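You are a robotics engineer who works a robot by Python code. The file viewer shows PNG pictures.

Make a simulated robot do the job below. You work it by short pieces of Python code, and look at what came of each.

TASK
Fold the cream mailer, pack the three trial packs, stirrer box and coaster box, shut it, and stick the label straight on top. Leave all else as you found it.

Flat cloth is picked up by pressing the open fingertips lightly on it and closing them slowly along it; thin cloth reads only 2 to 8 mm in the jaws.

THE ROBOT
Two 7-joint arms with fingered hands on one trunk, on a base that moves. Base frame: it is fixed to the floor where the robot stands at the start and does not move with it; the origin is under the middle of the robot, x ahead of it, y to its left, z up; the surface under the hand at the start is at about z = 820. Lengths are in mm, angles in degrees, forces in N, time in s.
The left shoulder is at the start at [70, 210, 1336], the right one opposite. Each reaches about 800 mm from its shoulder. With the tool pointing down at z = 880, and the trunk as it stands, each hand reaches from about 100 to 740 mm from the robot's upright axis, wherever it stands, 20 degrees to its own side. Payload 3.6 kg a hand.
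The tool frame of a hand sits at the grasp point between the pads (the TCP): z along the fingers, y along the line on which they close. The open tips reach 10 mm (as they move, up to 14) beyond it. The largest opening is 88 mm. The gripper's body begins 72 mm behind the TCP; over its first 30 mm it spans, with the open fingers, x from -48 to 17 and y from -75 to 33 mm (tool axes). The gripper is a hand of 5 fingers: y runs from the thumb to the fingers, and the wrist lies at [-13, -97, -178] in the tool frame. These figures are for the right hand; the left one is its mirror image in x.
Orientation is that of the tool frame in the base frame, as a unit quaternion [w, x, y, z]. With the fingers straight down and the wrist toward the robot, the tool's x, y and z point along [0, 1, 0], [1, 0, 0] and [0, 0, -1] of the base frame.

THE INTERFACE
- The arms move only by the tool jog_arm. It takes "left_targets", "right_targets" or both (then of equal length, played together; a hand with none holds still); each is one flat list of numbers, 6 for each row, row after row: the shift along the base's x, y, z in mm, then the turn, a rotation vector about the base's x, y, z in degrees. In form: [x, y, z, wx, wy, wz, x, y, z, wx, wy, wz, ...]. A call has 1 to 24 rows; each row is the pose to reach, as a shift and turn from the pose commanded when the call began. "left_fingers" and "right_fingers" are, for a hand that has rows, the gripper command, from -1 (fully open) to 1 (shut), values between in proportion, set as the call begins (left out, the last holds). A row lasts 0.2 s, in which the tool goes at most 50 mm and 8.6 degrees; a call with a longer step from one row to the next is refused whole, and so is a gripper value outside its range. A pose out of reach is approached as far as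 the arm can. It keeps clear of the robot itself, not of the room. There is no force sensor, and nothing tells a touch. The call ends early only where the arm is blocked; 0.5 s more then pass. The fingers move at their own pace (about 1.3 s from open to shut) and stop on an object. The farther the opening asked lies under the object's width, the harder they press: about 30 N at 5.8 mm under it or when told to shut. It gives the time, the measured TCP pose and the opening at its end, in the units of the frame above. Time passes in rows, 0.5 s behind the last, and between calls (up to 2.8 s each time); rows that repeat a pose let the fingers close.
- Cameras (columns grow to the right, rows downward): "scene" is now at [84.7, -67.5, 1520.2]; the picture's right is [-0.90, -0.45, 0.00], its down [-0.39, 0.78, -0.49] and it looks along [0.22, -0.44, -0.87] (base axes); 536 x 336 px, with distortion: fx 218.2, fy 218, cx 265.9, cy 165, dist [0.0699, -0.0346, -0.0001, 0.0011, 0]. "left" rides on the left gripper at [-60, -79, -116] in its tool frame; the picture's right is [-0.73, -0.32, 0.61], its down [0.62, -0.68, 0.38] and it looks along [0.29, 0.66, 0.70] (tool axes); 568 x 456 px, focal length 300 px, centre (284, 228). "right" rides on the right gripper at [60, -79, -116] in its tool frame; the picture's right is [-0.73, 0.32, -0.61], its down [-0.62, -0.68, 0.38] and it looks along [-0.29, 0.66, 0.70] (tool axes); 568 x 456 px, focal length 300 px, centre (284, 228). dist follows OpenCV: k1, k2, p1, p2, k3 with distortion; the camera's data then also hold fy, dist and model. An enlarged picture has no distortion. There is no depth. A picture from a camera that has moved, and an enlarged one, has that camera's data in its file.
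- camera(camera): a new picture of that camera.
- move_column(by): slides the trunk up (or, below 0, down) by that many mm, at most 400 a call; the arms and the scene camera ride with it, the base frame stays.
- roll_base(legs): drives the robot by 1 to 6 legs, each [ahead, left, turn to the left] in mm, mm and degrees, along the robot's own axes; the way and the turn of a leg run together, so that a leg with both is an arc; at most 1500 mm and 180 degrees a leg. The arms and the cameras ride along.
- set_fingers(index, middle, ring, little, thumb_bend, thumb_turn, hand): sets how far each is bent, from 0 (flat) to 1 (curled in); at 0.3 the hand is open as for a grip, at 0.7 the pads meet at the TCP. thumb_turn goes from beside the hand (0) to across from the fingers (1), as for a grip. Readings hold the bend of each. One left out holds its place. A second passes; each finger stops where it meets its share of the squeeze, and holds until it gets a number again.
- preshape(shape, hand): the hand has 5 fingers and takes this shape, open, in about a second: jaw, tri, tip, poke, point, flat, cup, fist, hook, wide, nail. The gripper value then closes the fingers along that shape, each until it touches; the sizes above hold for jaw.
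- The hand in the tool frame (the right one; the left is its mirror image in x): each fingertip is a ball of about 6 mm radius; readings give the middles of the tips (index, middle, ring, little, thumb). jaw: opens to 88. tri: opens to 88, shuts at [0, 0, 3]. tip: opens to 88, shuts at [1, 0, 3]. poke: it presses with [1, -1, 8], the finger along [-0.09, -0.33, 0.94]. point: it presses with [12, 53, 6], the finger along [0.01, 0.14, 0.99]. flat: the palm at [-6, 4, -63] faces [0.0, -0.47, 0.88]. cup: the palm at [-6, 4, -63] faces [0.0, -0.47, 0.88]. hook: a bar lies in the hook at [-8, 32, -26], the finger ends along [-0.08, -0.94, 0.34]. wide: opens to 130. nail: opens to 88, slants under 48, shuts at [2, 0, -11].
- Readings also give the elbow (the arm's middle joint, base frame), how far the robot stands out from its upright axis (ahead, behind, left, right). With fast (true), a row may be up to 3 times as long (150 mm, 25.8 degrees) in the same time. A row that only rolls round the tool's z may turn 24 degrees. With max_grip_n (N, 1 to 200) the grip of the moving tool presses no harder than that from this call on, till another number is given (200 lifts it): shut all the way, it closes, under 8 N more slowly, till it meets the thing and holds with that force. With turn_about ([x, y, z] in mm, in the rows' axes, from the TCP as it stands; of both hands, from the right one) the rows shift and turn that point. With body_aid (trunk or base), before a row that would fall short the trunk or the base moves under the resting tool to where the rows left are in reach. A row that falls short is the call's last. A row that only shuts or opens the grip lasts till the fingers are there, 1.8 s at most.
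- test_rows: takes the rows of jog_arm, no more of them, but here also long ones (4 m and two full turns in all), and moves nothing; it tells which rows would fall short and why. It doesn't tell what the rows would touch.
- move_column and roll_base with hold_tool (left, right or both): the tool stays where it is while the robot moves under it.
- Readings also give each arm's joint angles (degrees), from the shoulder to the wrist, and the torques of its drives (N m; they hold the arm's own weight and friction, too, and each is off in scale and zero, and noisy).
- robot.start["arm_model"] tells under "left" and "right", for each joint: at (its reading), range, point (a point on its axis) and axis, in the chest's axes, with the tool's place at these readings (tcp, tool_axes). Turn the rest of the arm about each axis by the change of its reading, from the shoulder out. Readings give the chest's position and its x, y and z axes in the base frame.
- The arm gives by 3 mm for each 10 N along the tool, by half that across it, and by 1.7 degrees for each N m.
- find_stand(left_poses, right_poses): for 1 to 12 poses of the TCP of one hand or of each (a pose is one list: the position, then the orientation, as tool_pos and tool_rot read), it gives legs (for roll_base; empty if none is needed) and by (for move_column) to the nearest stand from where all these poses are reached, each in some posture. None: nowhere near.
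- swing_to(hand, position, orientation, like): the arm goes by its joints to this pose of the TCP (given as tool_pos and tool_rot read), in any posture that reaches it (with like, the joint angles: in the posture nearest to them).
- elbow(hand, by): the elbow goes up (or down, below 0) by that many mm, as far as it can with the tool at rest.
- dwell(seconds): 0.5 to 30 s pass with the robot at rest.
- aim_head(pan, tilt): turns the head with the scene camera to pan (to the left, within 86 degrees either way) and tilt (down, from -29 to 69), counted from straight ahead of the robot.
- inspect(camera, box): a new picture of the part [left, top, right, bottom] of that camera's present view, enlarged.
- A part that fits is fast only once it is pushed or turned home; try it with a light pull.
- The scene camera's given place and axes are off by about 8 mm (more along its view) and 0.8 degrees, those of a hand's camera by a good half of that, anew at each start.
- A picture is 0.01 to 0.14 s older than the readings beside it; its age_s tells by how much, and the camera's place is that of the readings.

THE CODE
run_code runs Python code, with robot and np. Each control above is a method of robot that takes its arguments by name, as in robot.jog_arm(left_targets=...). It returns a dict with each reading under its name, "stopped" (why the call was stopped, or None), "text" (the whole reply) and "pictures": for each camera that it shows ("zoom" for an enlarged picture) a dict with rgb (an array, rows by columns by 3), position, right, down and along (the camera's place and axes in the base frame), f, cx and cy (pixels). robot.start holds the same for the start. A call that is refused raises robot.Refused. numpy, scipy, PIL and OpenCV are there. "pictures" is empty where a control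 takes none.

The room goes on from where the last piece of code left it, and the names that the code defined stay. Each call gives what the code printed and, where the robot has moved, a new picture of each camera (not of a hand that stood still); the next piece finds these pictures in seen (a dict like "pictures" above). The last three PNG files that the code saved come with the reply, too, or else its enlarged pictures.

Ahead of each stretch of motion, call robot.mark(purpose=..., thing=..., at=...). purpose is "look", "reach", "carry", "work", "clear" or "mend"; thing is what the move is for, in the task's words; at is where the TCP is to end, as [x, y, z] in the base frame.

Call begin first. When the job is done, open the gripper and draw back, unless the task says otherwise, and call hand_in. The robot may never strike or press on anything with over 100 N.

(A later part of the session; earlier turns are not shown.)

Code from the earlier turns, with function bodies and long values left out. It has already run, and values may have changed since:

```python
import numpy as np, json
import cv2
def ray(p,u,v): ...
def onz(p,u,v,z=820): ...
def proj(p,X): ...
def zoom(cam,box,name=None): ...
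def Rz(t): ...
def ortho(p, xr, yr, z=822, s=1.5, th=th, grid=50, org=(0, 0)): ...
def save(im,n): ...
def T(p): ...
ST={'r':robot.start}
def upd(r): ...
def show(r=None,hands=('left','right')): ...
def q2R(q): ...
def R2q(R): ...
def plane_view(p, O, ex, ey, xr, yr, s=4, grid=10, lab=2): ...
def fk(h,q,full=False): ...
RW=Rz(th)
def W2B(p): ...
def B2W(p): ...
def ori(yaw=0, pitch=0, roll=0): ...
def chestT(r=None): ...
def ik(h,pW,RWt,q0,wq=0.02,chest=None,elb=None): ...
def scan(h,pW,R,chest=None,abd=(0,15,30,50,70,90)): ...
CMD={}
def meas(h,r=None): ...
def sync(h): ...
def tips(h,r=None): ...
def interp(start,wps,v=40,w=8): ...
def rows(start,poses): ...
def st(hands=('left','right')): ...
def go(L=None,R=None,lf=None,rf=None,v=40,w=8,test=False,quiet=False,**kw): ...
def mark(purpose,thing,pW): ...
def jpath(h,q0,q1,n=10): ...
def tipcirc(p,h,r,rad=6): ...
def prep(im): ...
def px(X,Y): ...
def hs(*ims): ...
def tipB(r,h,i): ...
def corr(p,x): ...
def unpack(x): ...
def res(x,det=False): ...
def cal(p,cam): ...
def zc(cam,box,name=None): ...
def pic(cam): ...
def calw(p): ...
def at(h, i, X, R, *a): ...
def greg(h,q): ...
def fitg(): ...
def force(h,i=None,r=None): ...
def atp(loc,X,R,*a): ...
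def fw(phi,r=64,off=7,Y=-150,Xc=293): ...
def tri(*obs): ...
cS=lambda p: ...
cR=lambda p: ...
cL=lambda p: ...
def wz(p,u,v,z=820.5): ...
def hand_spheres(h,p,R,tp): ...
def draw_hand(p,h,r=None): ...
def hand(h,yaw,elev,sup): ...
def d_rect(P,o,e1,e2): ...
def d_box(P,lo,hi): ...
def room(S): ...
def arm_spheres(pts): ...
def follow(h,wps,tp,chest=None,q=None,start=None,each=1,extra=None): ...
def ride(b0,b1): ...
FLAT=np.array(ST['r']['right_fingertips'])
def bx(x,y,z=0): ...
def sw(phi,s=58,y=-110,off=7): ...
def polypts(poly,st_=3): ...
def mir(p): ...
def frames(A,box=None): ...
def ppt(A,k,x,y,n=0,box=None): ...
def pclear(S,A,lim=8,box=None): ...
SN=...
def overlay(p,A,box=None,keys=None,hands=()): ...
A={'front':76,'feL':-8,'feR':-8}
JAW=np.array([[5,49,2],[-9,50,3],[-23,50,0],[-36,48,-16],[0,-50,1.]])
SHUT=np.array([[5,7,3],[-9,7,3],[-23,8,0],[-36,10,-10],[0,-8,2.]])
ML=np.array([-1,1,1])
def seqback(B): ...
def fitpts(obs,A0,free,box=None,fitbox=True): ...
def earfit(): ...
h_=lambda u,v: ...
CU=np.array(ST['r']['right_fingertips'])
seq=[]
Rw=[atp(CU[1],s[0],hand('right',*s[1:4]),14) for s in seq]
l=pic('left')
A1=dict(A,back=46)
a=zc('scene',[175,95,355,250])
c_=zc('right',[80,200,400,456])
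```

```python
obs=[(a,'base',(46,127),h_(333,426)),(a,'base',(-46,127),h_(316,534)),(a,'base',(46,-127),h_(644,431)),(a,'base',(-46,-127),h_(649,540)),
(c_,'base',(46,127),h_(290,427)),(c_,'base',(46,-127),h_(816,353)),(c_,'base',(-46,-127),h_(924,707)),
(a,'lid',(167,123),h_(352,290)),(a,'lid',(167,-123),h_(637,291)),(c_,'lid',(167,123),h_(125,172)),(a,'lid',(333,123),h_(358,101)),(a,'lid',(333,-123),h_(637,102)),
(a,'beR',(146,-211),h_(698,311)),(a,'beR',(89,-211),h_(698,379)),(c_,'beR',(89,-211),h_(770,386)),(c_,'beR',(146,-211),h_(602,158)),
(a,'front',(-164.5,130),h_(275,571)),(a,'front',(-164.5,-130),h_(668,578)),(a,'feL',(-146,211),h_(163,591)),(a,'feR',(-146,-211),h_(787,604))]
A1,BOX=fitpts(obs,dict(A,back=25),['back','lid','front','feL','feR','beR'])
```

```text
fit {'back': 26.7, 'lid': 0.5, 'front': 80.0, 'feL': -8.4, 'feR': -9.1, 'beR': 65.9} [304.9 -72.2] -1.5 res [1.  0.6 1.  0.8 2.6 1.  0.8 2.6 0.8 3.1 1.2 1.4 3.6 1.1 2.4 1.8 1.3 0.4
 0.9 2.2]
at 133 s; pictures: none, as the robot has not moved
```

```python
A.update(back=27,front=80,feL=-8,feR=-9,beR=66)
CU=np.array(ST['r']['right_fingertips'])
def hh(S,other):
    O=hand_spheres(other,*meas(other),ST['r'][other+'_fingertips']) if isinstance(other,str) else other
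    D=np.linalg.norm(S[:,None,:3]-O[None,:,:3],axis=2)-S[:,None,3]-O[None,:,3];i,j=np.unravel_index(D.argmin(),D.shape)
    return round(float(D.min())),SN[i],SN[j]
seq=[]
for be,bk,r_,yw,el in((66,27,66,76,36),(90,27,64,78,36),(115,25,62,80,37),(138,21,62,82,39),(152,15,62,82,42)):
    Ak=dict(A,beR=be,back=bk);seq.append((ppt(Ak,'beR',132,-130-r_,-7),yw,el,150,Ak))
Rw=[atp(CU[1],s[0],hand('right',*s[1:4]),12) for s in seq]
follow('right',Rw,CU,extra=lambda k,S:(pclear(S,seq[k][4],lim=5),hh(S,'left')))
print('front ear, flat hand')
seq2=[]
for fe,fr,r_,yw,el,su in((-9,80,68,45,35,90),(25,84,66,55,35,90),(60,86,64,68,35,90),(95,82,62,78,35,90),(125,76,62,84,35,90),(152,68,62,90,35,90)):
    Ak=dict(A,feR=fe,front=fr,beR=85);seq2.append((ppt(Ak,'feR',-135,-130-r_,-7),yw,el,su,Ak))
for tp in(FLAT,CU):
    follow('right',[atp(tp[1],s[0],hand('right',*s[1:4]),12) for s in seq2],tp,extra=lambda k,S:(pclear(S,seq2[k][4],lim=5),hh(S,'left')))
```

```text
0 [ 389. -240.  946.] [ 40  44 -66  73 121 -44  64] e0 elb [ 103. -515. 1161.] {} ({'beR': (-4, 'ri_t')}, (135, 'ri_t', 'ix_p'))
1 [ 387. -214.  952.] [ 42  42 -68  75 119 -44  67] e0 elb [ 111. -507. 1161.] {} ({'beR': (0, 'mi_t')}, (110, 'ri_t', 'ix_p'))
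2 [ 392. -187.  947.] [ 44  38 -70  72 117 -44  68] e0 elb [ 127. -488. 1157.] {} ({'beR': (0, 'mi_t')}, (87, 'ri_t', 'ix_p'))
3 [ 403. -164.  934.] [ 46  32 -72  65 115 -46  68] e0 elb [ 144. -461. 1153.] {'table': 40} ({'beR': (0, 'mi_t')}, (74, 'ri_t', 'ix_p'))
4 [ 412. -151.  921.] [ 48  28 -74  60 113 -46  70] e0 elb [ 156. -442. 1153.] {'table': 27} ({'beR': (0, 'mi_t')}, (73, 'ri_t', 'ix_p'))
front ear, flat hand
0 [ 112. -232.  897.] [-39  49 -26 121  21  -9  86] e0 elb [-172. -543. 1155.] {} ({'feR': (-5, 'ix_t')}, (106, 'th_t', 'cam'))
1 [ 149. -243.  903.] [-11  64 -50 117  33  -4  87] e0 elb [ -72. -586. 1180.] {'table': 36} ({'feR': (-4, 'ix_t')}, (92, 'th_t', 'cam'))
2 [ 179. -238.  904.] [  45   65 -106  109   30    7  102] e0 elb [  44. -586. 1219.] {'table': 33} ({'feR': (-3, 'ix_t')}, (72, 'th_t', 'cam'))
3 [ 188. -216.  909.] [  64   56 -125  105   24   12  111] e0 elb [ 103. -562. 1237.] {'table': 37} ({'feR': (-2, 'ix_t')}, (42, 'th_t', 'cam'))
4 [ 177. -193.  913.] [  68   51 -129  106   23   12  113] e0 elb [ 127. -545. 1240.] {'table': 41} ({'feR': (0, 'mi_t')}, (10, 'th_t', 'cam'))
5 [ 153. -178.  911.] [  69   48 -133  107   21   12  113] e0 elb [ 141. -533. 1239.] {'table': 40} ({'feR': (0, 'mi_t')}, (-4, 'th_t', 'cam'))
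0 [ 141. -253.  893.] [-32  53 -28 117  32  -7  80] e0 elb [-143. -557. 1157.] {} ({'feR': (-6, 'ix_d')}, (116, 'th_t', 'cam'))
1 [ 182. -259.  899.] [  6  66 -64 112  43   0  83] e0 elb [ -33. -591. 1191.] {'table': 29} ({'feR': (-5, 'ix_t')}, (104, 'th_t', 'cam'))
2 [ 215. -245.  901.] [  55   61 -115  103   31   11  106] e0 elb [  75. -575. 1227.] {'table': 30} ({'feR': (-4, 'ix_t')}, (85, 'th_t', 'cam'))
3 [ 224. -217.  905.] [  68   51 -129   99   26   17  115] e0 elb [ 128. -545. 1242.] {'table': 34} ({'feR': (-3, 'ix_t')}, (64, 'th_t', 'cam'))
4 [ 213. -190.  909.] [  71   46 -132   99   24   17  117] e0 elb [ 150. -526. 1245.] {'table': 38} ({'feR': (0, 'mi_t')}, (45, 'ix_d', 'cam'))
5 [ 189. -172.  907.] [  72   42 -134  100   22   17  116] e0 elb [ 162. -512. 1243.] {'table': 36} ({'feR': (-3, 'ri_t')}, (22, 'ix_p', 'cam'))
at 133 s; pictures: none, as the robot has not moved
```

```python
mark('work','right back ear of the mailer',Rw[-1][0])
go(R=Rw+[Rw[-1]]*4)
print(force('right',1));a0=zc('scene',[230,135,350,215])
back=[(Rw[2][0]+[-3,0,4],Rw[2][1],22),(Rw[0][0]+[-15,-12,10],Rw[0][1],25)]
tr=[atp(CU[1],bx(-20,-245,85),hand('right',62,36,120),35),atp(CU[1],bx(-120,-245,60),hand('right',48,35,95),35),atp(CU[1],bx(-138,-205,50),hand('right',45,35,90),20)]
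follow('right',back+tr,CU,extra=lambda k,S:(pclear(S,dict(A,beR=85),lim=8),hh(S,'left')))
mark('reach','right front ear of the mailer',tr[-1][0])
go(R=back+tr)
a=zc('scene',[175,130,385,280]);l=pic('left')
save(hs(a0['rgb'],overlay(a,dict(A,beR=85))),'a.png')
```

```text
t 137.6 stopped None
left W [322.5 -87.5 831.9] off [ 2.7 -2.1  9.9] [-0.5 -0.5  0.1] w 4.3 jaw q [  6   8 -44  91 -20 -61  52] elb [-1.000e+00  1.260e+02  1.033e+03]
right W [ 412.2 -151.1  921.6] off [-0.2  0.3  1.1] [-0.  -0.2  0.1] w 114.4 fingers q [ 48  29 -74  62 112 -45  71] elb [ 159. -446. 1152.]
(array([ 0.2, -1.3,  2.1]), array([-1.1,  0.8, -0.7, -1.5,  1.9,  0.4, -0.6]))
0 [ 389. -187.  951.] [ 44  39 -70  74 116 -44  70] e0 elb [ 125. -493. 1159.] {} ({'beR': (-7, 'mi_d')}, (86, 'ri_t', 'ix_p'))
1 [ 374. -252.  956.] [ 39  49 -66  79 121 -43  65] e0 elb [  90. -533. 1170.] {} ({}, (144, 'ri_t', 'ix_p'))
2 [ 246. -312.  951.] [ 10  71 -54 106 129 -21  32] e0 elb [ -21. -603. 1219.] {} ({}, (152, 'ri_t', 'cam'))
3 [ 135. -303.  913.] [-41  63 -19 118 126  -5  -3] e0 elb [-135. -588. 1205.] {} ({}, (154, 'ix_t', 'cam'))
4 [ 116. -261.  900.] [-33  62 -35 120 125   7  -9] e0 elb [-125. -582. 1188.] {} ({}, (129, 'ix_t', 'cam'))
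t 141.7 stopped None
left W [322.1 -87.4 832. ] off [ 2.4 -2.  10. ] [-0.5 -0.6  0.1] w 4.3 jaw q [  6   8 -44  90 -20 -61  52] elb [  -2.  122. 1035.]
right W [ 115.9 -260.5  903.4] off [-0.4  0.5  3. ] [ 0.1 -0.3  0. ] w 114.5 fingers q [-33  62 -35 121 126   8 -11] elb [-126. -583. 1189.]
at 142 s; pictures: scene, right, a.png
```

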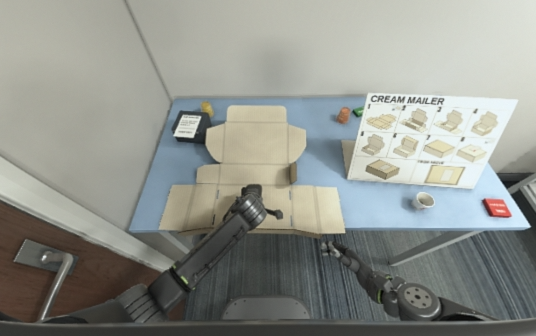

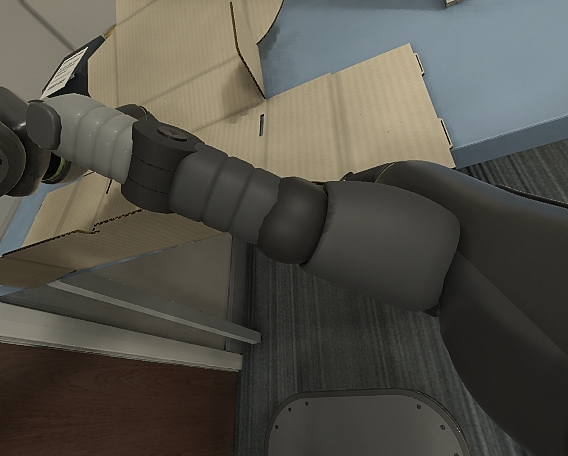

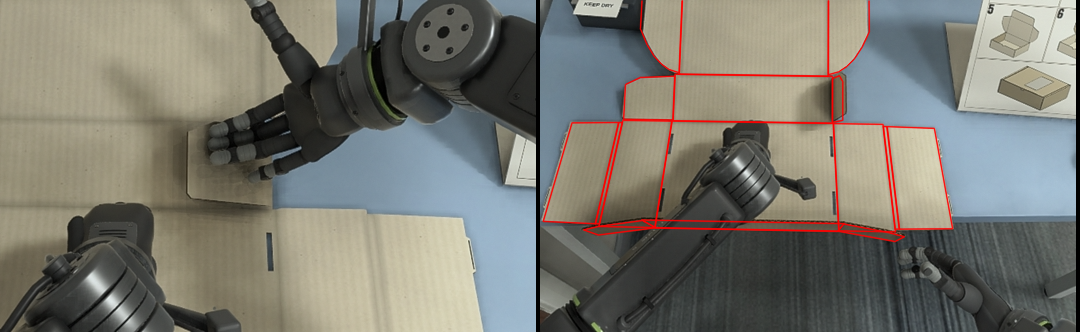

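```python
A['beR']=82
seq2=[]
for fe,fr,r_,yw,el,su,off in((-9,80,64,45,35,90,11),(25,83,63,55,35,90,11),(60,85,62,66,35,90,10),(95,82,61,76,35,90,9),(125,77,61,83,35,90,7),(143,72,61,87,35,90,7),(155,68,61,89,35,90,8)):
    Ak=dict(A,feR=fe,front=fr);seq2.append((ppt(Ak,'feR',-132,-130-r_,-off),yw,el,su,Ak))
Rw=[atp(CU[1],s[0],hand('right',*s[1:4]),14) for s in seq2]
follow('right',Rw,CU,extra=lambda k,S:(pclear(S,seq2[k][4],lim=5),hh(S,'left')))
mark('work','right front ear of the mailer',Rw[-1][0])
go(R=Rw+[Rw[-1]]*2)
print(force('right',1),tips('right').round(1))
a=zc('scene',[200,160,370,280]);l=pic('left')
save(hs(overlay(a,dict(A,feR=152,front=72)),l['rgb']),'a.png')
```

```text
0 [ 139. -248.  890.] [-20  61 -46 117 133  10 -14] e0 elb [ -99. -578. 1172.] {} ({'feR': (-6, 'ix_d')}, (113, 'th_t', 'cam'))
1 [ 177. -257.  896.] [  3  65 -62 111 139   0 -14] e0 elb [ -40. -589. 1187.] {'table': 27} ({'feR': (-1, 'ix_t')}, (103, 'th_t', 'cam'))
2 [ 211. -245.  898.] [ 25  62 -78 103 134 -11  -7] e0 elb [  15. -580. 1188.] {'table': 27} ({'feR': (-1, 'ix_t')}, (85, 'th_t', 'cam'))
3 [ 223. -218.  902.] [ 35  57 -85  99 129 -20  -2] e0 elb [  52. -562. 1183.] {'table': 31} ({'feR': (0, 'ix_t')}, (62, 'th_t', 'cam'))
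4 [ 214. -190.  905.] [ 40  53 -89  98 125 -23   1] e0 elb [  72. -549. 1178.] {'table': 34} ({'feR': (0, 'ix_t')}, (43, 'th_d', 'cam'))
5 [ 200. -177.  905.] [ 41  52 -91  99 123 -24   1] e0 elb [  79. -543. 1176.] {'table': 34} ({'feR': (-1, 'ri_t')}, (34, 'ix_p', 'cam'))
6 [ 188. -171.  903.] [ 41  51 -92 100 122 -24   1] e0 elb [  80. -541. 1175.] {'table': 32} ({'feR': (-3, 'ri_t')}, (24, 'ix_p', 'cam'))
t 145.9 stopped None
left W [322.2 -87.4 832. ] off [ 2.5 -2.1 10. ] [-0.3 -0.4  0.1] w 4.3 jaw q [  6   8 -44  91 -20 -61  52] elb [  -4.  122. 1031.]
right W [ 187.7 -171.5  903.4] off [-0.3 -0.7  0.2] [ 0.4 -0.3  0.1] w 114.2 fingers q [ 44  51 -96 101 125 -22  -1] elb [  89. -543. 1182.]
(array([-0.1,  0.4,  2.2]), array([-0.5,  0.9, -1.1,  0.4,  1.2,  0.7, -0.9])) [[ 230.3 -147.   887.2]
 [ 228.3 -148.9  876.2]
 [ 219.9 -162.2  868.5]
 [ 249.  -182.6  859.1]
 [ 193.  -171.6 1008.6]]
at 146 s; pictures: scene, right, a.png
```

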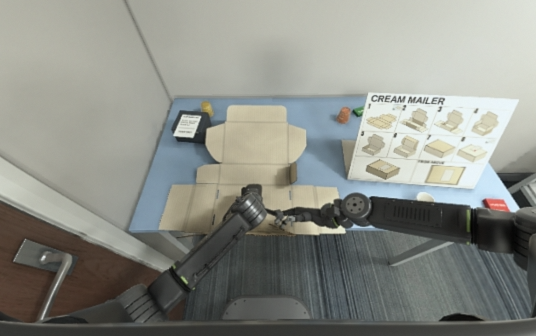

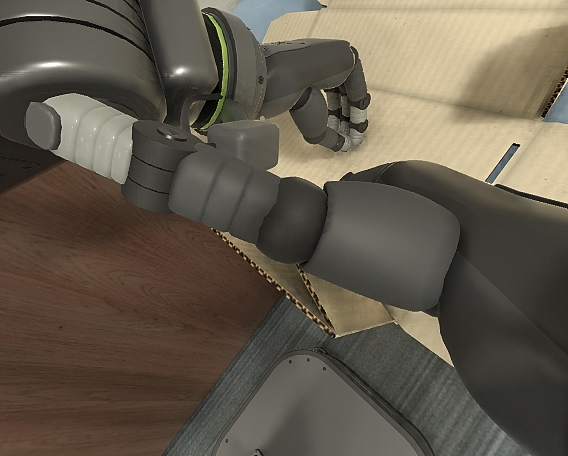

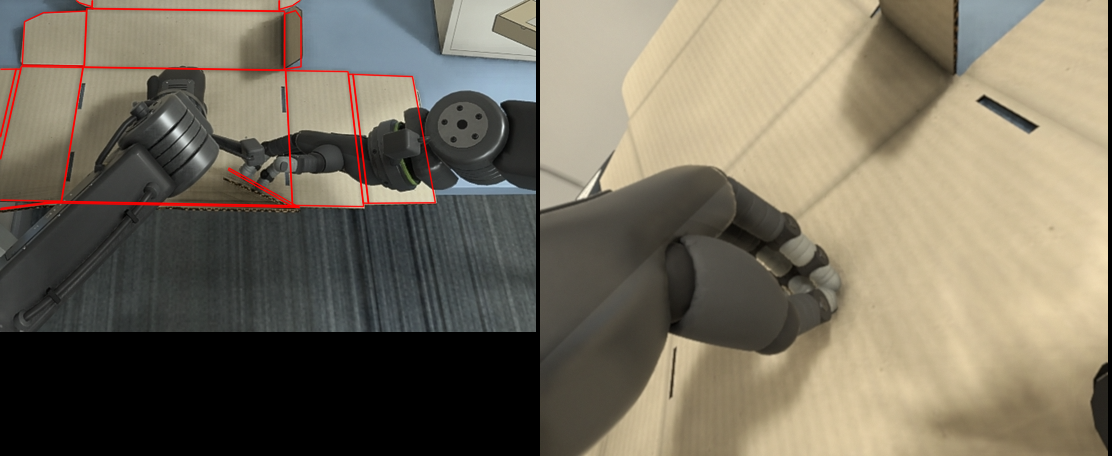

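```python
back=[(Rw[4][0]+[4,0,0],Rw[4][1],20),(Rw[3][0]+[4,-3,0],Rw[3][1],22),(Rw[2][0]+[-3,-25,5],Rw[2][1],25)]
Rs=hand('right',25,35,95)
tr=[atp(CU[0],bx(-100,-262,55),hand('right',45,35,92),30),atp(CU[0],bx(-112,-270,5),Rs,22),atp(CU[0],bx(-100,-271,-14),Rs,12),atp(CU[0],bx(-79,-271,-12),Rs,10)]
A['feR']=85
follow('right',back+tr,CU,extra=lambda k,S:(pclear(S,A,lim=8),hh(S,'left')))
seq3=[]
for ph,x,off,yw,su in((10,-74,7,25,95),(25,-66,7,25,100),(45,-58,8,25,105),(65,-55,8,25,100),(80,-55,7,25,92),(94,-55,7,25,88)):
    Ak=dict(A,outR=ph);seq3.append((ppt(Ak,'inR',x,-271,-off),yw,30,su,Ak))
Rw3=[atp(CU[0],s[0],hand('right',*s[1:4]),16) for s in seq3]
follow('right',back+tr+Rw3,CU,extra=lambda k,S:(pclear(S,seq3[k-7][4],lim=5),hh(S,'left')) if k>=7 else '')
go(R=back+tr+Rw3,test=True)
```

```text
0 [ 218. -190.  905.] [ 43  53 -92  98 129 -22  -2] e0 elb [  80. -548. 1183.] {'table': 34} ({'feR': (-8, 'ri_p')}, (42, 'th_d', 'cam'))
1 [ 227. -221.  902.] [ 38  57 -87  98 133 -19  -5] e0 elb [  57. -563. 1187.] {'table': 31} ({'feR': (-5, 'mi_t')}, (64, 'th_t', 'cam'))
2 [ 208. -270.  903.] [ 22  66 -75 104 142 -14 -15] e0 elb [   5. -589. 1200.] {'table': 32} ({}, (109, 'ix_t', 'cam'))
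3 [ 150. -319.  896.] [-36  63 -23 112 154  -5 -32] e0 elb [-127. -587. 1198.] {} ({}, (170, 'th_t', 'cam'))
4 [ 146. -311.  848.] [-42  38 -15 107 150   2 -35] e0 elb [-205. -503. 1136.] {'table': 41} ({}, (163, 'th_t', 'cam'))
5 [ 158. -312.  829.] [-38  37 -17 102 150   0 -36] e0 elb [-192. -497. 1121.] {'table': 28} ({}, (160, 'th_t', 'cam'))
6 [ 179. -313.  831.] [-34  39 -20 101 152   2 -34] e0 elb [-173. -506. 1118.] {'table': 7} ({'inR': (-4, 'ix_d')}, (155, 'th_t', 'cam'))
0 [ 218. -190.  905.] [ 43  53 -92  98 129 -22  -2] e0 elb [  80. -548. 1183.] {'table': 34} 
1 [ 227. -221.  902.] [ 38  57 -87  98 133 -19  -5] e0 elb [  57. -563. 1187.] {'table': 31} 
2 [ 208. -270.  903.] [ 22  66 -75 104 142 -14 -15] e0 elb [   5. -589. 1200.] {'table': 32} 
3 [ 150. -319.  896.] [-36  63 -23 112 154  -5 -32] e0 elb [-127. -587. 1198.] {} 
4 [ 146. -311.  848.] [-42  38 -15 107 150   2 -35] e0 elb [-205. -503. 1136.] {'table': 41} 
5 [ 158. -312.  829.] [-38  37 -17 102 150   0 -36] e0 elb [-192. -497. 1121.] {'table': 28} 
6 [ 179. -313.  831.] [-34  39 -20 101 152   2 -34] e0 elb [-173. -506. 1118.] {'table': 7} 
7 [ 182. -313.  857.] [-37  37 -14 104 151  -2 -35] e0 elb [-189. -497. 1120.] {'table': 8} ({'inR': (-7, 'ix_d')}, (159, 'th_t', 'cam'))
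8 [ 192. -303.  896.] [-38  42 -15 113 156   5 -31] e0 elb [-183. -518. 1135.] {'table': 29} ({'inR': (0, 'ix_d')}, (159, 'th_t', 'cam'))
9 [ 203. -278.  939.] [-37  45 -18 123 161  15 -29] e0 elb [-173. -530. 1142.] {} ({'inR': (1, 'ix_t')}, (131, 'ri_t', 'cam'))
10 [ 205. -240.  966.] [-33  45 -25 130 160  26 -34] e0 elb [-159. -529. 1133.] {} ({'inR': (1, 'ix_t')}, (88, 'ri_t', 'cam'))
11 [ 203. -206.  974.] [-27  43 -32 132 158  33 -42] e0 elb [-145. -519. 1117.] {} ({'inR': (0, 'ri_t')}, (54, 'ri_t', 'cam'))
12 [ 203. -173.  975.] [-23  39 -38 132 155  38 -48] e0 elb [-137. -497. 1096.] {} ({'inR': (-3, 'ri_t')}, (22, 'ri_t', 'cam'))
36 rows: every row is in reach
right fingertips at the last pose, as now bent (base frame): [[165.0, -271.0, 963.0], [164.0, -269.0, 952.0], [151.0, -262.0, 943.0], [134.0, -294.0, 932.0], [125.0, -234.0, 1080.0]]
at 146 s; pictures: scene
```

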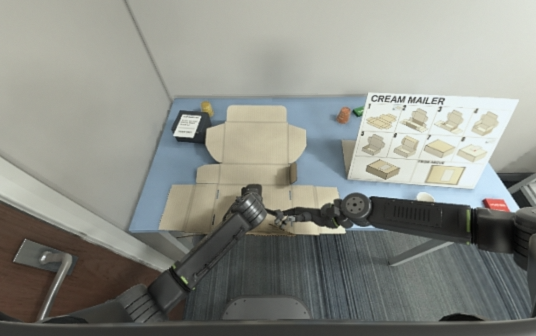

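```python
mark('reach','right side flap of the mailer',tr[-1][0])
go(R=back+tr,quiet=True)
a0=zc('scene',[200,160,370,280]);print(tips('right').round(1))
mark('work','right side flap of the mailer',Rw3[-1][0])
go(R=Rw3)
print(force('right',1),tips('right').round(1))
a=zc('scene',[200,150,370,280]);b=pic('right')
save(hs(overlay(a0,A),overlay(a,dict(A,outR=92))),'a.png')
```

```text
[[ 217.2 -339.8  812.2]
 [ 214.2 -338.   801.3]
 [ 198.5 -334.9  794.3]
 [ 190.7 -369.   782.9]
 [ 183.9 -323.1  936. ]]
t 154.7 stopped None
left W [321.8 -87.2 831.2] off [ 2.1 -1.8  9.2] [-0.5 -0.6  0.2] w 4.2 jaw q [  6   8 -44  91 -20 -61  52] elb [  -2.  121. 1035.]
right W [ 203.3 -172.   975.7] off [0.8 0.8 0.6] [-0.1 -0.4 -0.1] w 114.4 fingers q [-15  44 -48 132 149  43 -36] elb [-101. -518. 1104.]
(array([-1.5,  0.4,  2.6]), array([-2.6,  2. ,  0.3, -1.7, -1.3, -1.3, -0.8])) [[ 245.7 -198.8  963. ]
 [ 243.9 -198.8  951.4]
 [ 229.9 -196.7  942.1]
 [ 225.  -231.3  932.5]
 [ 196.1 -177.9 1080.6]]
at 155 s; pictures: scene, right, a.png
```

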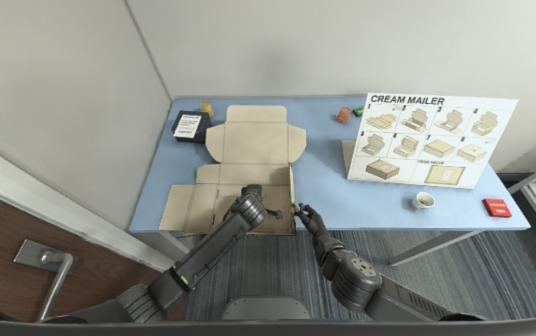

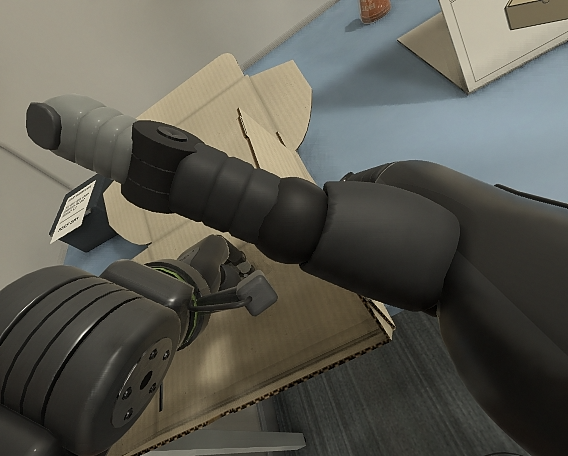

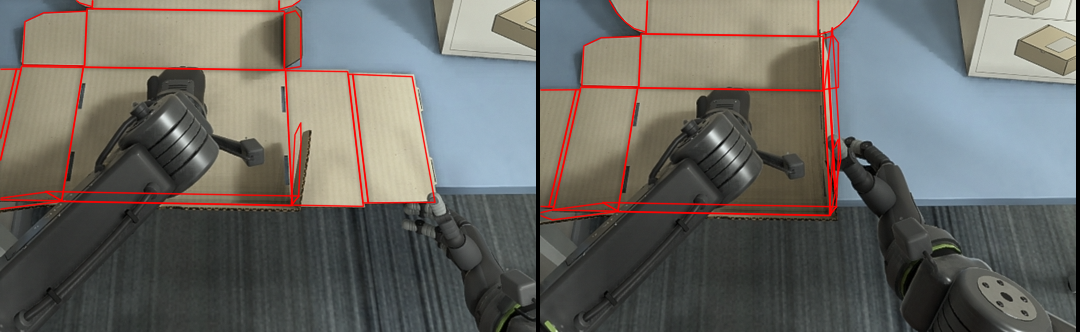

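```python
a=zc('scene',[235,150,335,245]);l=pic('left');b=zc('right',[200,80,420,380])
save(hs(cv2.resize(a['rgb'],None,fx=2,fy=2,interpolation=cv2.INTER_CUBIC)),'a.png');save(hs(overlay(l,dict(A,outR=90)),overlay(b,dict(A,outR=90))),'b.png')
```

```text
at 155 s; pictures: a.png, b.png
```

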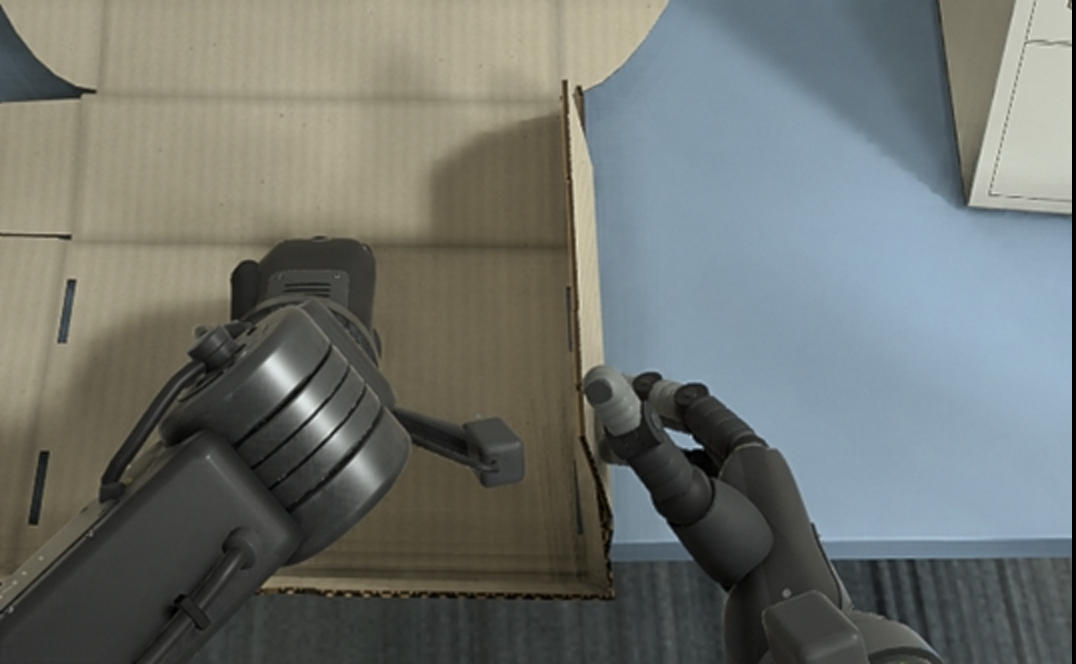

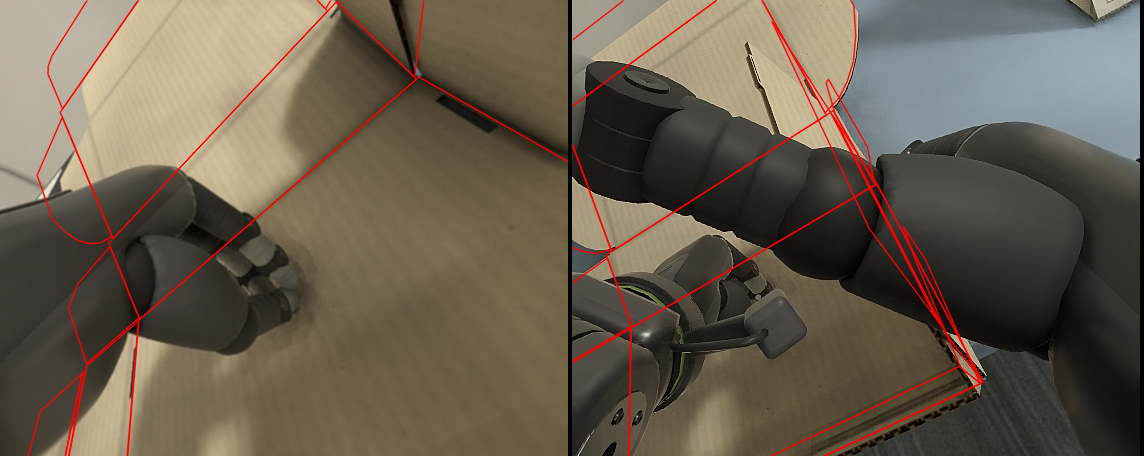

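```python
Rr=hand('right',25,30,100)
rel=[atp(CU[0],ppt(dict(A,outR=ph),'inR',x,-271,-8),Rr,24) for ph,x in((75,-55),(55,-57),(38,-62),(26,-72))]
rel+=[(rel[-1][0]+[-45,-25,0],Rr,25),(rel[-1][0]+[-75,-110,70],hand('right',20,42,60),25)]
n=len(interp(CMD['right'],rel[:5]));print(n)
pL=CMD['left'][0]
mark('carry','cream mailer',pL+[-18,-100,10])
go(R=rel,L=[(pL,None)]*(n-1)+[(pL+[-18,-100,0],None,10)])
print(tips('left').round(1),force('left',0))
a=zc('scene',[190,110,400,260]);l=pic('left');B2=dict(c=BOX['c']+[-18,-100],a=-1.5)
save(hs(overlay(a,dict(A,outR=40,front=73,feR=80),B2),overlay(l,dict(A,outR=40),B2)),'a.png')
```

```text
12
t 160.2 stopped None
left W [ 301.9 -186.4  830.6] off [ 0.1 -1.1  8.6] [-0.2 -0.5  0.2] w 4.5 jaw q [ 11  -3 -54  79 -28 -66  62] elb [  19.   59. 1041.]
right W [ 113.3 -412.3  966.5] off [ 2.   0.3 -0.6] [ 0.1 -0.1  0.2] w 114.4 fingers q [-30 102 -54 133 111  44  14] elb [ -23. -629. 1363.]
[[ 307.1 -191.3  828.8]
 [ 309.5 -177.3  828.6]
 [ 310.5 -163.6  830.6]
 [ 310.7 -150.7  841.3]
 [ 299.7 -183.1  830.4]] (array([ -4.3,  -3.3, -14.1]), array([-2.3, -1.7,  4.5,  1. ,  1.2,  0.4, -2.2]))
at 160 s; pictures: scene, right, left, a.png
```

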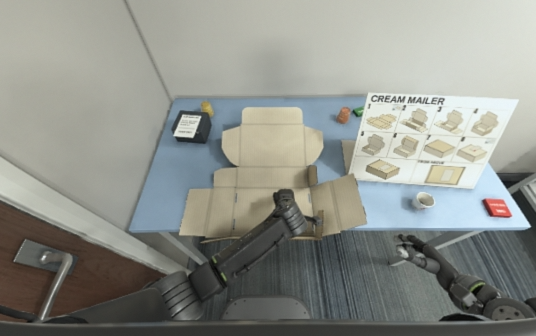

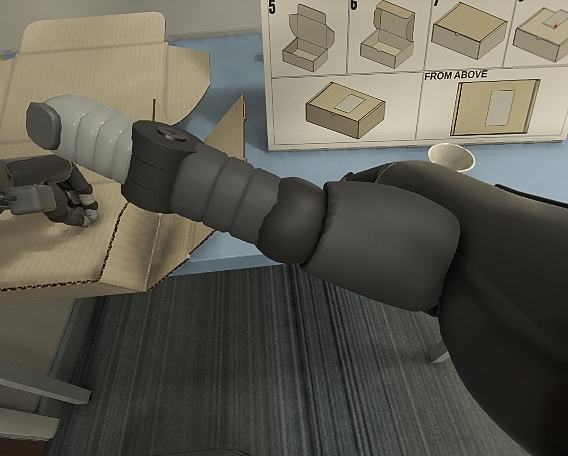

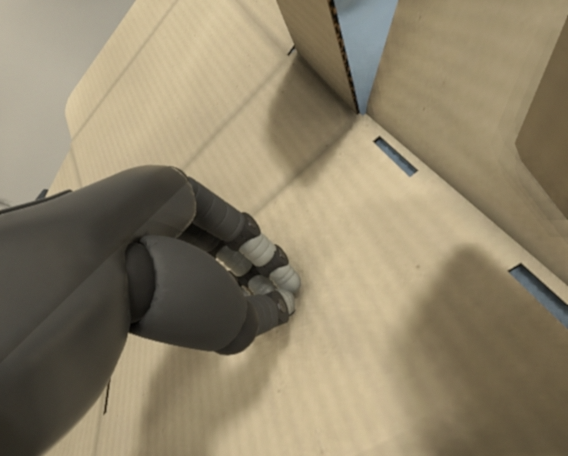

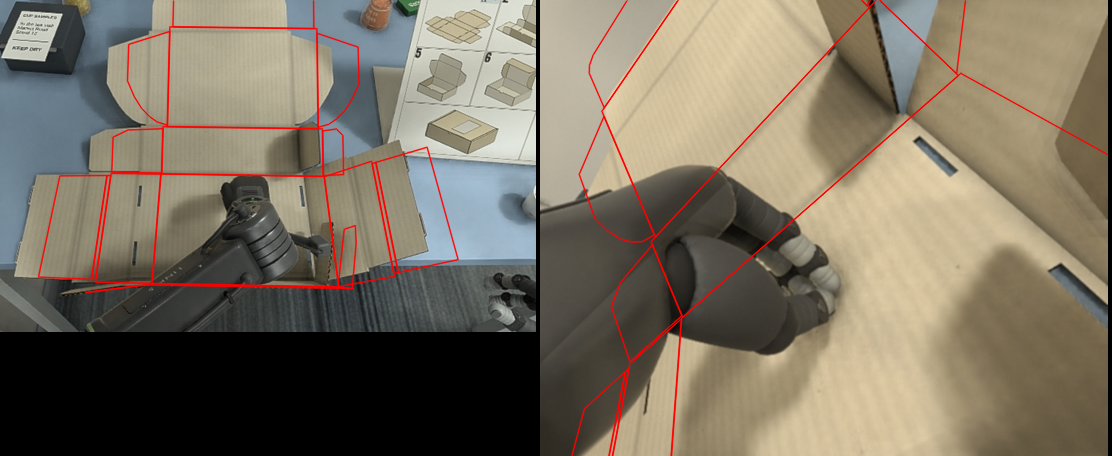

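```python
a=zc('scene',[172,150,372,250]);b=zc('right',[0,0,320,310])
save(cv2.resize(a['rgb'],None,fx=2,fy=2,interpolation=cv2.INTER_CUBIC),'a.png');save(cv2.resize(b['rgb'],None,fx=2,fy=2,interpolation=cv2.INTER_CUBIC),'b.png')
```

```text
at 160 s; pictures: a.png, b.png
```

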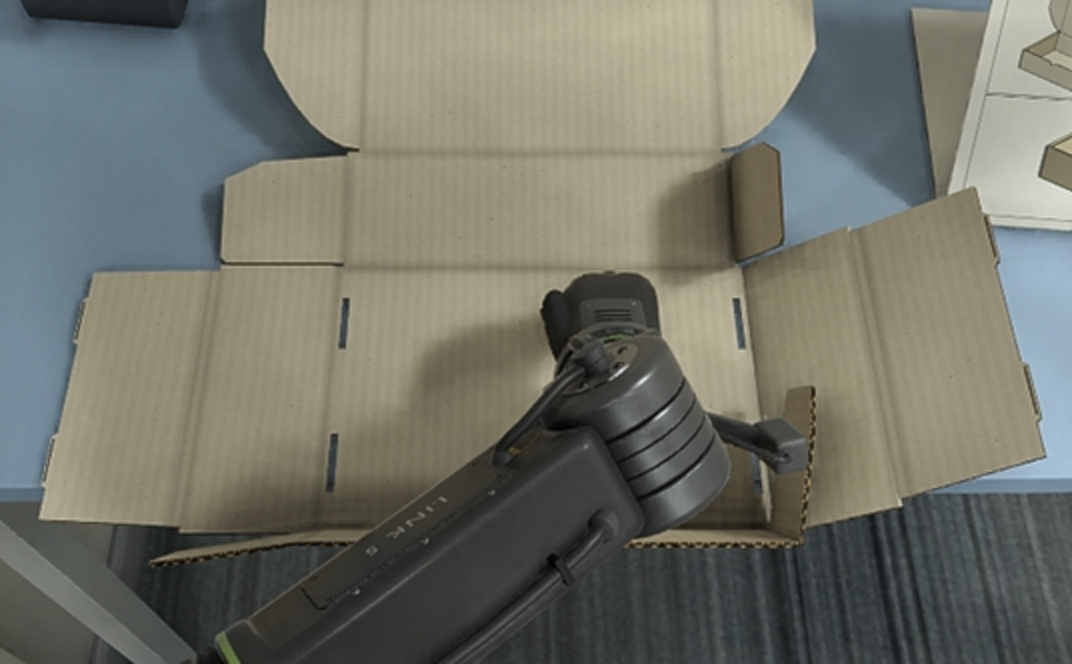

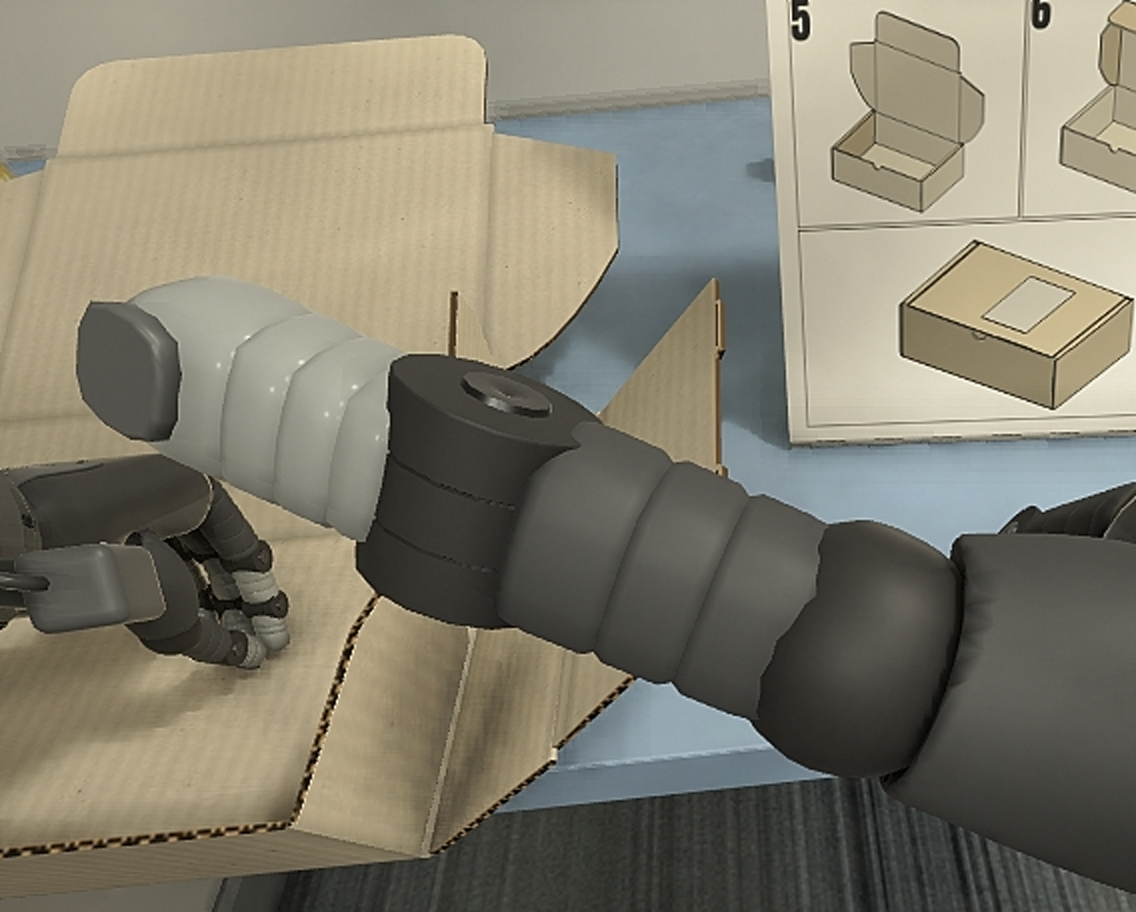

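```python
obs=[(a,'base',(46,127),h_(344,323)),(a,'base',(-46,127),h_(331,463)),(a,'base',(46,-127),h_(739,323)),(a,'inL',(81,294),h_(93,273)),(a,'inL',(-81,294),h_(40,519)),
(a,'lid',(167,123),h_(358,150)),(a,'lid',(167,-123),h_(722,149)),(b,'lid',(333,-123),h_(493,126)),(b,'wingR',(302,-191),h_(616,154)),
(a,'beR',(146,-211),h_(778,152)),(a,'beR',(89,-211),h_(783,245)),(b,'beR',(146,-211),h_(454,292)),
(a,'front',(-164.5,-130),h_(803,546)),(b,'front',(-164.5,-130),h_(292,825)),(a,'feR',(-146,-211),h_(813,388)),(a,'feL',(-146,211),h_(150,565)),
(a,'inR',(81,-294),h_(974,188)),(a,'inR',(-81,-294),h_(1045,456)),(b,'inR',(81,-294),h_(716,280)),(a,'outR',(87,-212),h_(849,228)),(a,'outR',(-87,-212),h_(901,506)),(b,'outR',(-87,-212),h_(556,760))]
A,BOX=fitpts(obs,dict(A,outR=40,feR=80),['back','front','feL','feR','beR','outR','inR'],box=dict(c=np.array([290,-137.]),a=0))
```

```text
fit {'back': 20.8, 'front': 69.3, 'feL': -9.0, 'feR': 78.1, 'beR': 80.5, 'outR': 40.0, 'inR': 5.3} [ 291.1 -139. ] -0.6 res [0.5 0.6 0.5 1.8 0.8 0.6 1.  0.7 1.9 0.9 0.8 2.6 1.7 0.4 1.2 1.4 0.9 0.6
 0.5 0.4 0.9 0.5]
at 160 s; pictures: none, as the robot has not moved
```

```python
def d_seg(P,a,b):
    a=np.array(a,float);b=np.array(b,float);t=np.clip((P-a)@(b-a)/((b-a)@(b-a)),0,1);return np.linalg.norm(P-a-t[:,None]*(b-a),axis=1)
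def room(S):
    P=S[:,:3];r=S[:,3]
    D={'table':d_box(P,(232,-960,790),(880,305,820.5)),'sheet':d_rect(P,(408,-411,828),(-41,-414,0),(153,-15,256)),
       'cup':d_box(P,(272,-665,820),(348,-585,885)),'wall':np.maximum(322-P[:,1],0),'disp':d_box(P,(585,112,820),(745,260,915)),
       'handle':np.minimum(d_seg(P,(100,355,1020),(100,295,1020)),d_seg(P,(100,295,1020),(-25,295,1020)))-12}
    return {k:round(float((d-r).min())) for k,d in D.items()}
c,C=chestT();ch=(c+W2B((0,-85,0)),C);JL=JAW*ML
Hr=bx(8,-55);Rh=ori(18,3);OR=hand_spheres('right',np.r_[Hr[:2],832],Rh,SHUT);print(pclear(OR,A,lim=20))
def leftplan():
    s=[]
    for be,bk,r_,s_,off,yw,el in((0,21,104,62,12,-66,36),(0,21,71,62,12,-66,36),(25,21,69,58,7,-68,36),(55,21,65,52,7,-72,36),(90,21,63,46,7,-76,37),(120,20,62,44,7,-80,38),(140,18,62,44,7,-82,40),(154,13,62,44,7,-82,42)):
        Ak=dict(A,beL=be,back=bk);s.append((ppt(Ak,'beL',87.5+s_,130+r_,-off),hand('left',yw,el,165),Ak,1))
    A2=dict(A,beL=82)
    f=[]
    for fe,fr,off in((-9,69,22),(-5,74,8),(25,80,8),(60,84,8),(95,82,8),(120,78,8)):
        Ak=dict(A2,feL=fe,front=fr);f.append((ppt(Ak,'feL',-87.5-50,130+62,-off),ori(-15,5),Ak,0))
    A3=dict(A2,feL=80,front=78);g=[]
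    for ph,x,off in((0,-100,13),(0,-77,12),(10,-72,7),(25,-66,7),(45,-58,8),(65,-55,8),(80,-55,7),(94,-55,7)):
        Ak=dict(A3,outL=ph);g.append((ppt(Ak,'inL',x,271,-off),hand('left',-12,35 if ph==0 else 31,95),Ak,0))
    return s,f,g
LP=leftplan();q=None;start=(CMD['left'][0]+[0,-85,110],CMD['left'][1])
for part in LP:
    print('--')
    W_=[atp(JL[i],X,R_) for X,R_,_,i in part]
    q=follow('left',W_,JL,chest=ch,q=q,start=start,extra=lambda k,S:(pclear(S,part[k][2],lim=3),hh(S,OR)));start=W_[-1]
```

```text
{'base': (1, 'th_t')}
--
0 [441.  96. 883.] [ 43  22  19  12  58 -76  47] e4 elb [ 155.  139. 1151.] {'table': 2, 'wall': 16} ({}, (281, 'th_t', 'ix_p'))
1 [440.  63. 883.] [ 35  17  20  29  57 -79  55] e0 elb [ 132.  113. 1114.] {'table': 2} ({'beL': (-2, 'li_t')}, (251, 'ri_t', 'ix_p'))
2 [424.  58. 914.] [ 25  21   7  50  70 -81  68] e0 elb [  89.  127. 1089.] {'table': 33} ({'beL': (-2, 'ri_t')}, (238, 'ri_t', 'ix_p'))
3 [409.  36. 937.] [ 21  24   0  61  77 -81  74] e0 elb [  70.  141. 1085.] {} ({'beL': (-1, 'ri_t')}, (212, 'ri_t', 'ix_p'))
4 [399.  -1. 948.] [ 19  24  -5  68  77 -81  79] e0 elb [  63.  138. 1080.] {} ({'beL': (0, 'mi_t')}, (175, 'ri_t', 'ix_p'))
5 [400. -34. 941.] [ 22  22  -9  66  76 -81  78] e0 elb [  76.  125. 1081.] {} ({'beL': (0, 'mi_t')}, (147, 'ri_t', 'ix_p'))
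6 [406. -53. 929.] [ 25  20 -12  63  73 -80  77] e0 elb [  89.  113. 1083.] {} ({'beL': (0, 'mi_t')}, (135, 'ri_t', 'ix_p'))
7 [414. -65. 915.] [ 27  18 -14  59  71 -78  77] e0 elb [ 100.  103. 1086.] {'table': 35} ({'beL': (0, 'mi_t')}, (131, 'ri_t', 'ix_p'))
--
0 [112.  68. 855.] [-52  44  -6 124  -2 -25  34] e0 elb [-214.  227. 1174.] {'wall': 40} ({'feL': (2, 'ri_d')}, (196, 'ix_p', 'cam'))
1 [133.  71. 864.] [-48  47  -7 125   1 -28  34] e0 elb [-197.  237. 1172.] {'wall': 30} ({'feL': (-6, 'mi_d')}, (195, 'ix_p', 'cam'))
2 [169.  69. 872.] [-40  49 -10 124   6 -33  34] e0 elb [-166.  245. 1160.] {'wall': 22} ({'feL': (-2, 'ix_d')}, (191, 'ix_p', 'cam'))
3 [203.  47. 874.] [-29  47 -16 122   8 -39  32] e0 elb [-139.  234. 1133.] {'wall': 33} ({'feL': (-1, 'ix_d')}, (164, 'cam', 'cam'))
4 [214.  11. 877.] [-24  41 -20 123   5 -45  30] e0 elb [-130.  210. 1107.] {} ({'feL': (0, 'ix_d')}, (130, 'cam', 'cam'))
5 [205. -15. 880.] [-24  37 -23 125   1 -48  30] e0 elb [-137.  192. 1095.] {} ({'feL': (1, 'ix_t')}, (111, 'ix_p', 'cam'))
--
0 [160. 101. 825.] [-43  39  -8  97  49   7  76] e0 elb [-202.  205. 1139.] {'table': 32} ({}, (234, 'th_t', 'cam'))
1 [183. 101. 826.] [-39  38  -8  97  49   3  76] e0 elb [-191.  202. 1128.] {'table': 9} ({'inL': (-1, 'ix_d')}, (229, 'th_t', 'cam'))
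2 [187. 100. 853.] [-42  39  -6 101  49   6  77] e0 elb [-197.  208. 1138.] {'table': 11} ({'inL': (-5, 'ix_d')}, (219, 'th_t', 'cam'))
3 [193.  91. 889.] [-46  35   2 110  47  -3  76] e0 elb [-219.  191. 1139.] {'table': 30} ({'inL': (-1, 'ix_d')}, (200, 'th_t', 'cam'))
4 [200.  66. 929.] [-47  26   8 120  41 -15  76] e0 elb [-240.  154. 1128.] {} ({'inL': (1, 'ix_t')}, (169, 'th_t', 'cam'))
5 [203.  28. 959.] [-47  17   8 129  33 -25  77] e0 elb [-251.  109. 1114.] {} ({'inL': (1, 'ix_t')}, (133, 'th_t', 'cam'))
6 [203.  -7. 972.] [-46  10   5 133  26 -29  77] e0 elb [-256.   70. 1105.] {} ({'inL': (0, 'ix_t')}, (102, 'th_t', 'cam'))
7 [202. -41. 976.] [-46   3   1 135  19 -31  75] e0 elb [-257.   34. 1101.] {} ({'inL': (-1, 'mi_t')}, (72, 'th_t', 'cam'))
at 160 s; pictures: none, as the robot has not moved
```

```python
mark('clear','cream mailer',(300,-150,945))
go(L=[(CMD['left'][0]+[0,0,25],None,9),((300,-150,945),ori(-10,5),30)],lf=-1,quiet=True)
mark('reach','cream mailer',(Hr[0],Hr[1],940))
upd(robot.preshape(shape='jaw',hand='right'))
upd(robot.roll_base(legs=[[0,-95,0]]));sync('left');sync('right');st();print(B2W(chestT()[0]).round())
LP=leftplan()
s0=LP[0][0]
Lw=[atp(JL[1],s0[0]+[-15,-35,110],hand('left',-50,38,110),35),atp(JL[1],s0[0]+[0,0,35],s0[1],30)]
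Rw=[((230,-330,975),ori(18,10),30),((Hr[0],Hr[1],950),Rh,30)]
follow('left',Lw,JL,extra=lambda k,S:pclear(S,A,lim=15));follow('right',Rw,SHUT,extra=lambda k,S:pclear(S,A,lim=15))
go(L=Lw,R=Rw,test=True)
```

```text
t 165.3 stopped None
left W [ 301.3 -242.1  946.6] off [0. 0. 0.] [0. 0. 0.] w 81.9 jaw q [ 14   8 -53 109 -13 -80  46] elb [  36.   26. 1040.]
right W [ 116.1 -505.5  966.9] off [0. 0. 0.] [0. 0. 0.] w 82.2 jaw q [-30 102 -54 133 111  44  14] elb [ -21. -720. 1360.]
[-126. -205. 1336.]
0 [395.  47. 980.] [  9  26   6  86  70 -70  48] e0 elb [  15.  146. 1070.] {} {}
1 [441.  96. 918.] [ 34  25   5  34  74 -80  61] e0 elb [ 120.  140. 1122.] {'table': 37, 'wall': 16} {}
0 [ 230. -330.  975.] [  88   44 -147  138  164   70  -61] e12 elb [ 173. -613. 1303.] {} {}
1 [ 299. -194.  950.] [  -3   -8  -30  113  164   74 -172] e5 elb [ -51. -357. 1033.] {} {}
17 rows: right hand would fall short: row 7, 8, 9, 10, 11, 12, 13, 14, 15, 16, 17 (row 7: joint 3, 5 at its end (1 is at the shoulder); short by 8.0 mm and 2.0 degrees; the last pose is in reach with the trunk moved by -200.0 mm; with body_aid the robot looks for a place from which the rows are in reach)
left fingertips at the last pose, as now bent (base frame): [[462.0, -60.0, 870.0], [447.0, -60.0, 867.0], [435.0, -56.0, 865.0], [423.0, -39.0, 864.0], [436.0, -56.0, 968.0]]
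right fingertips at the last pose, as now bent (base frame): [[264.0, -277.0, 950.0], [265.0, -292.0, 949.0], [264.0, -305.0, 953.0], [261.0, -318.0, 968.0], [165.0, -280.0, 946.0]]
at 167 s; pictures: scene, right, left
```

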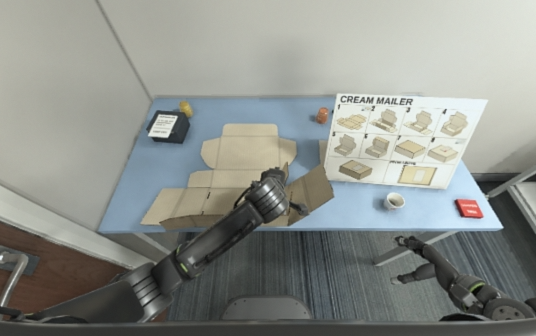

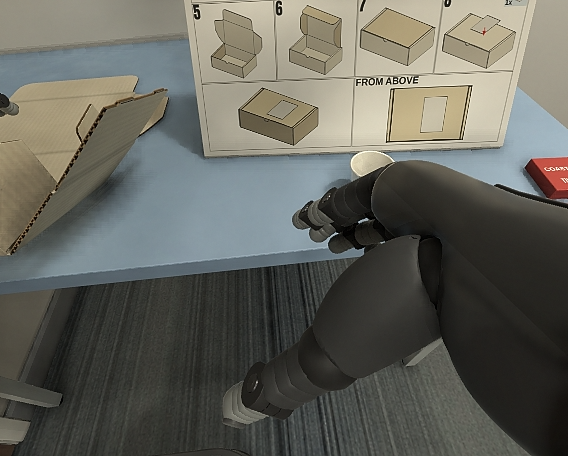

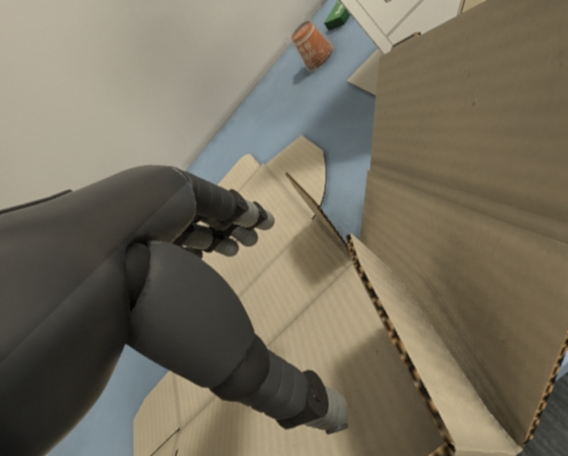

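```python
def jcheck(h,q0,q1,tp,Ak,n=10,other=None):
    c,C=chestT()
    for s in np.linspace(0,1,n+1):
        P,Q,pts,_=fk(h,np.array(q0)*(1-s)+np.array(q1)*s,True);p=B2W(c+C@P);S=hand_spheres(h,p,RW.T@C@Q,tp);pw=np.array([B2W(c+C@x) for x in pts])
        print(round(s,1),p.round(),'elb',pw[3].round(),{a:b for a,b in room(np.vstack([S,arm_spheres(pw)])).items() if b<60},pclear(S,Ak,lim=40) if Ak else '',hh(S,other) if other is not None else '')
pR=np.array([Hr[0]-10,Hr[1]-10,965]);Rh2=ori(18,10)
q1,e,pts=ik('right',pR,Rh2,[10,28,-50,112,0,-55,40]);print(q1.round(),e,pts[3].round())
jcheck('right',ST['r']['right_joint angles'],q1,JAW,A)
```

```text
[ 12.  20. -52. 120.  -8. -74.  41.] 0.005103432882938794 [  20. -494. 1049.]
0.0 [ 112. -502.  967.] elb [ -23. -717. 1364.] {} {} 
0.1 [ 104. -439.  964.] elb [ -44. -720. 1327.] {} {} 
0.2 [  93. -385.  961.] elb [ -60. -717. 1287.] {} {} 
0.3 [  85. -340.  954.] elb [ -69. -707. 1246.] {} {} 
0.4 [  83. -304.  942.] elb [ -72. -691. 1205.] {} {} 
0.5 [  92. -275.  927.] elb [ -68. -669. 1166.] {} {'front': (29, 'li_t'), 'feR': (31, 'li_t')} 
0.6 [ 116. -252.  914.] elb [ -58. -642. 1131.] {} {'front': (5, 'ri_t'), 'feR': (12, 'li_t')} 
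0.7 [ 152. -233.  907.] elb [ -44. -611. 1101.] {} {'front': (15, 'ix_t'), 'feR': (26, 'li_d')} 
0.8 [ 197. -219.  912.] elb [ -25. -575. 1076.] {} {'front': (18, 'th_t'), 'feR': (29, 'th_t')} 
0.9 [ 245. -209.  931.] elb [  -3. -536. 1059.] {} {'front': (32, 'th_t')} 
1.0 [ 289. -204.  965.] elb [  20. -494. 1049.] {} {}
at 167 s; pictures: none, as the robot has not moved
```

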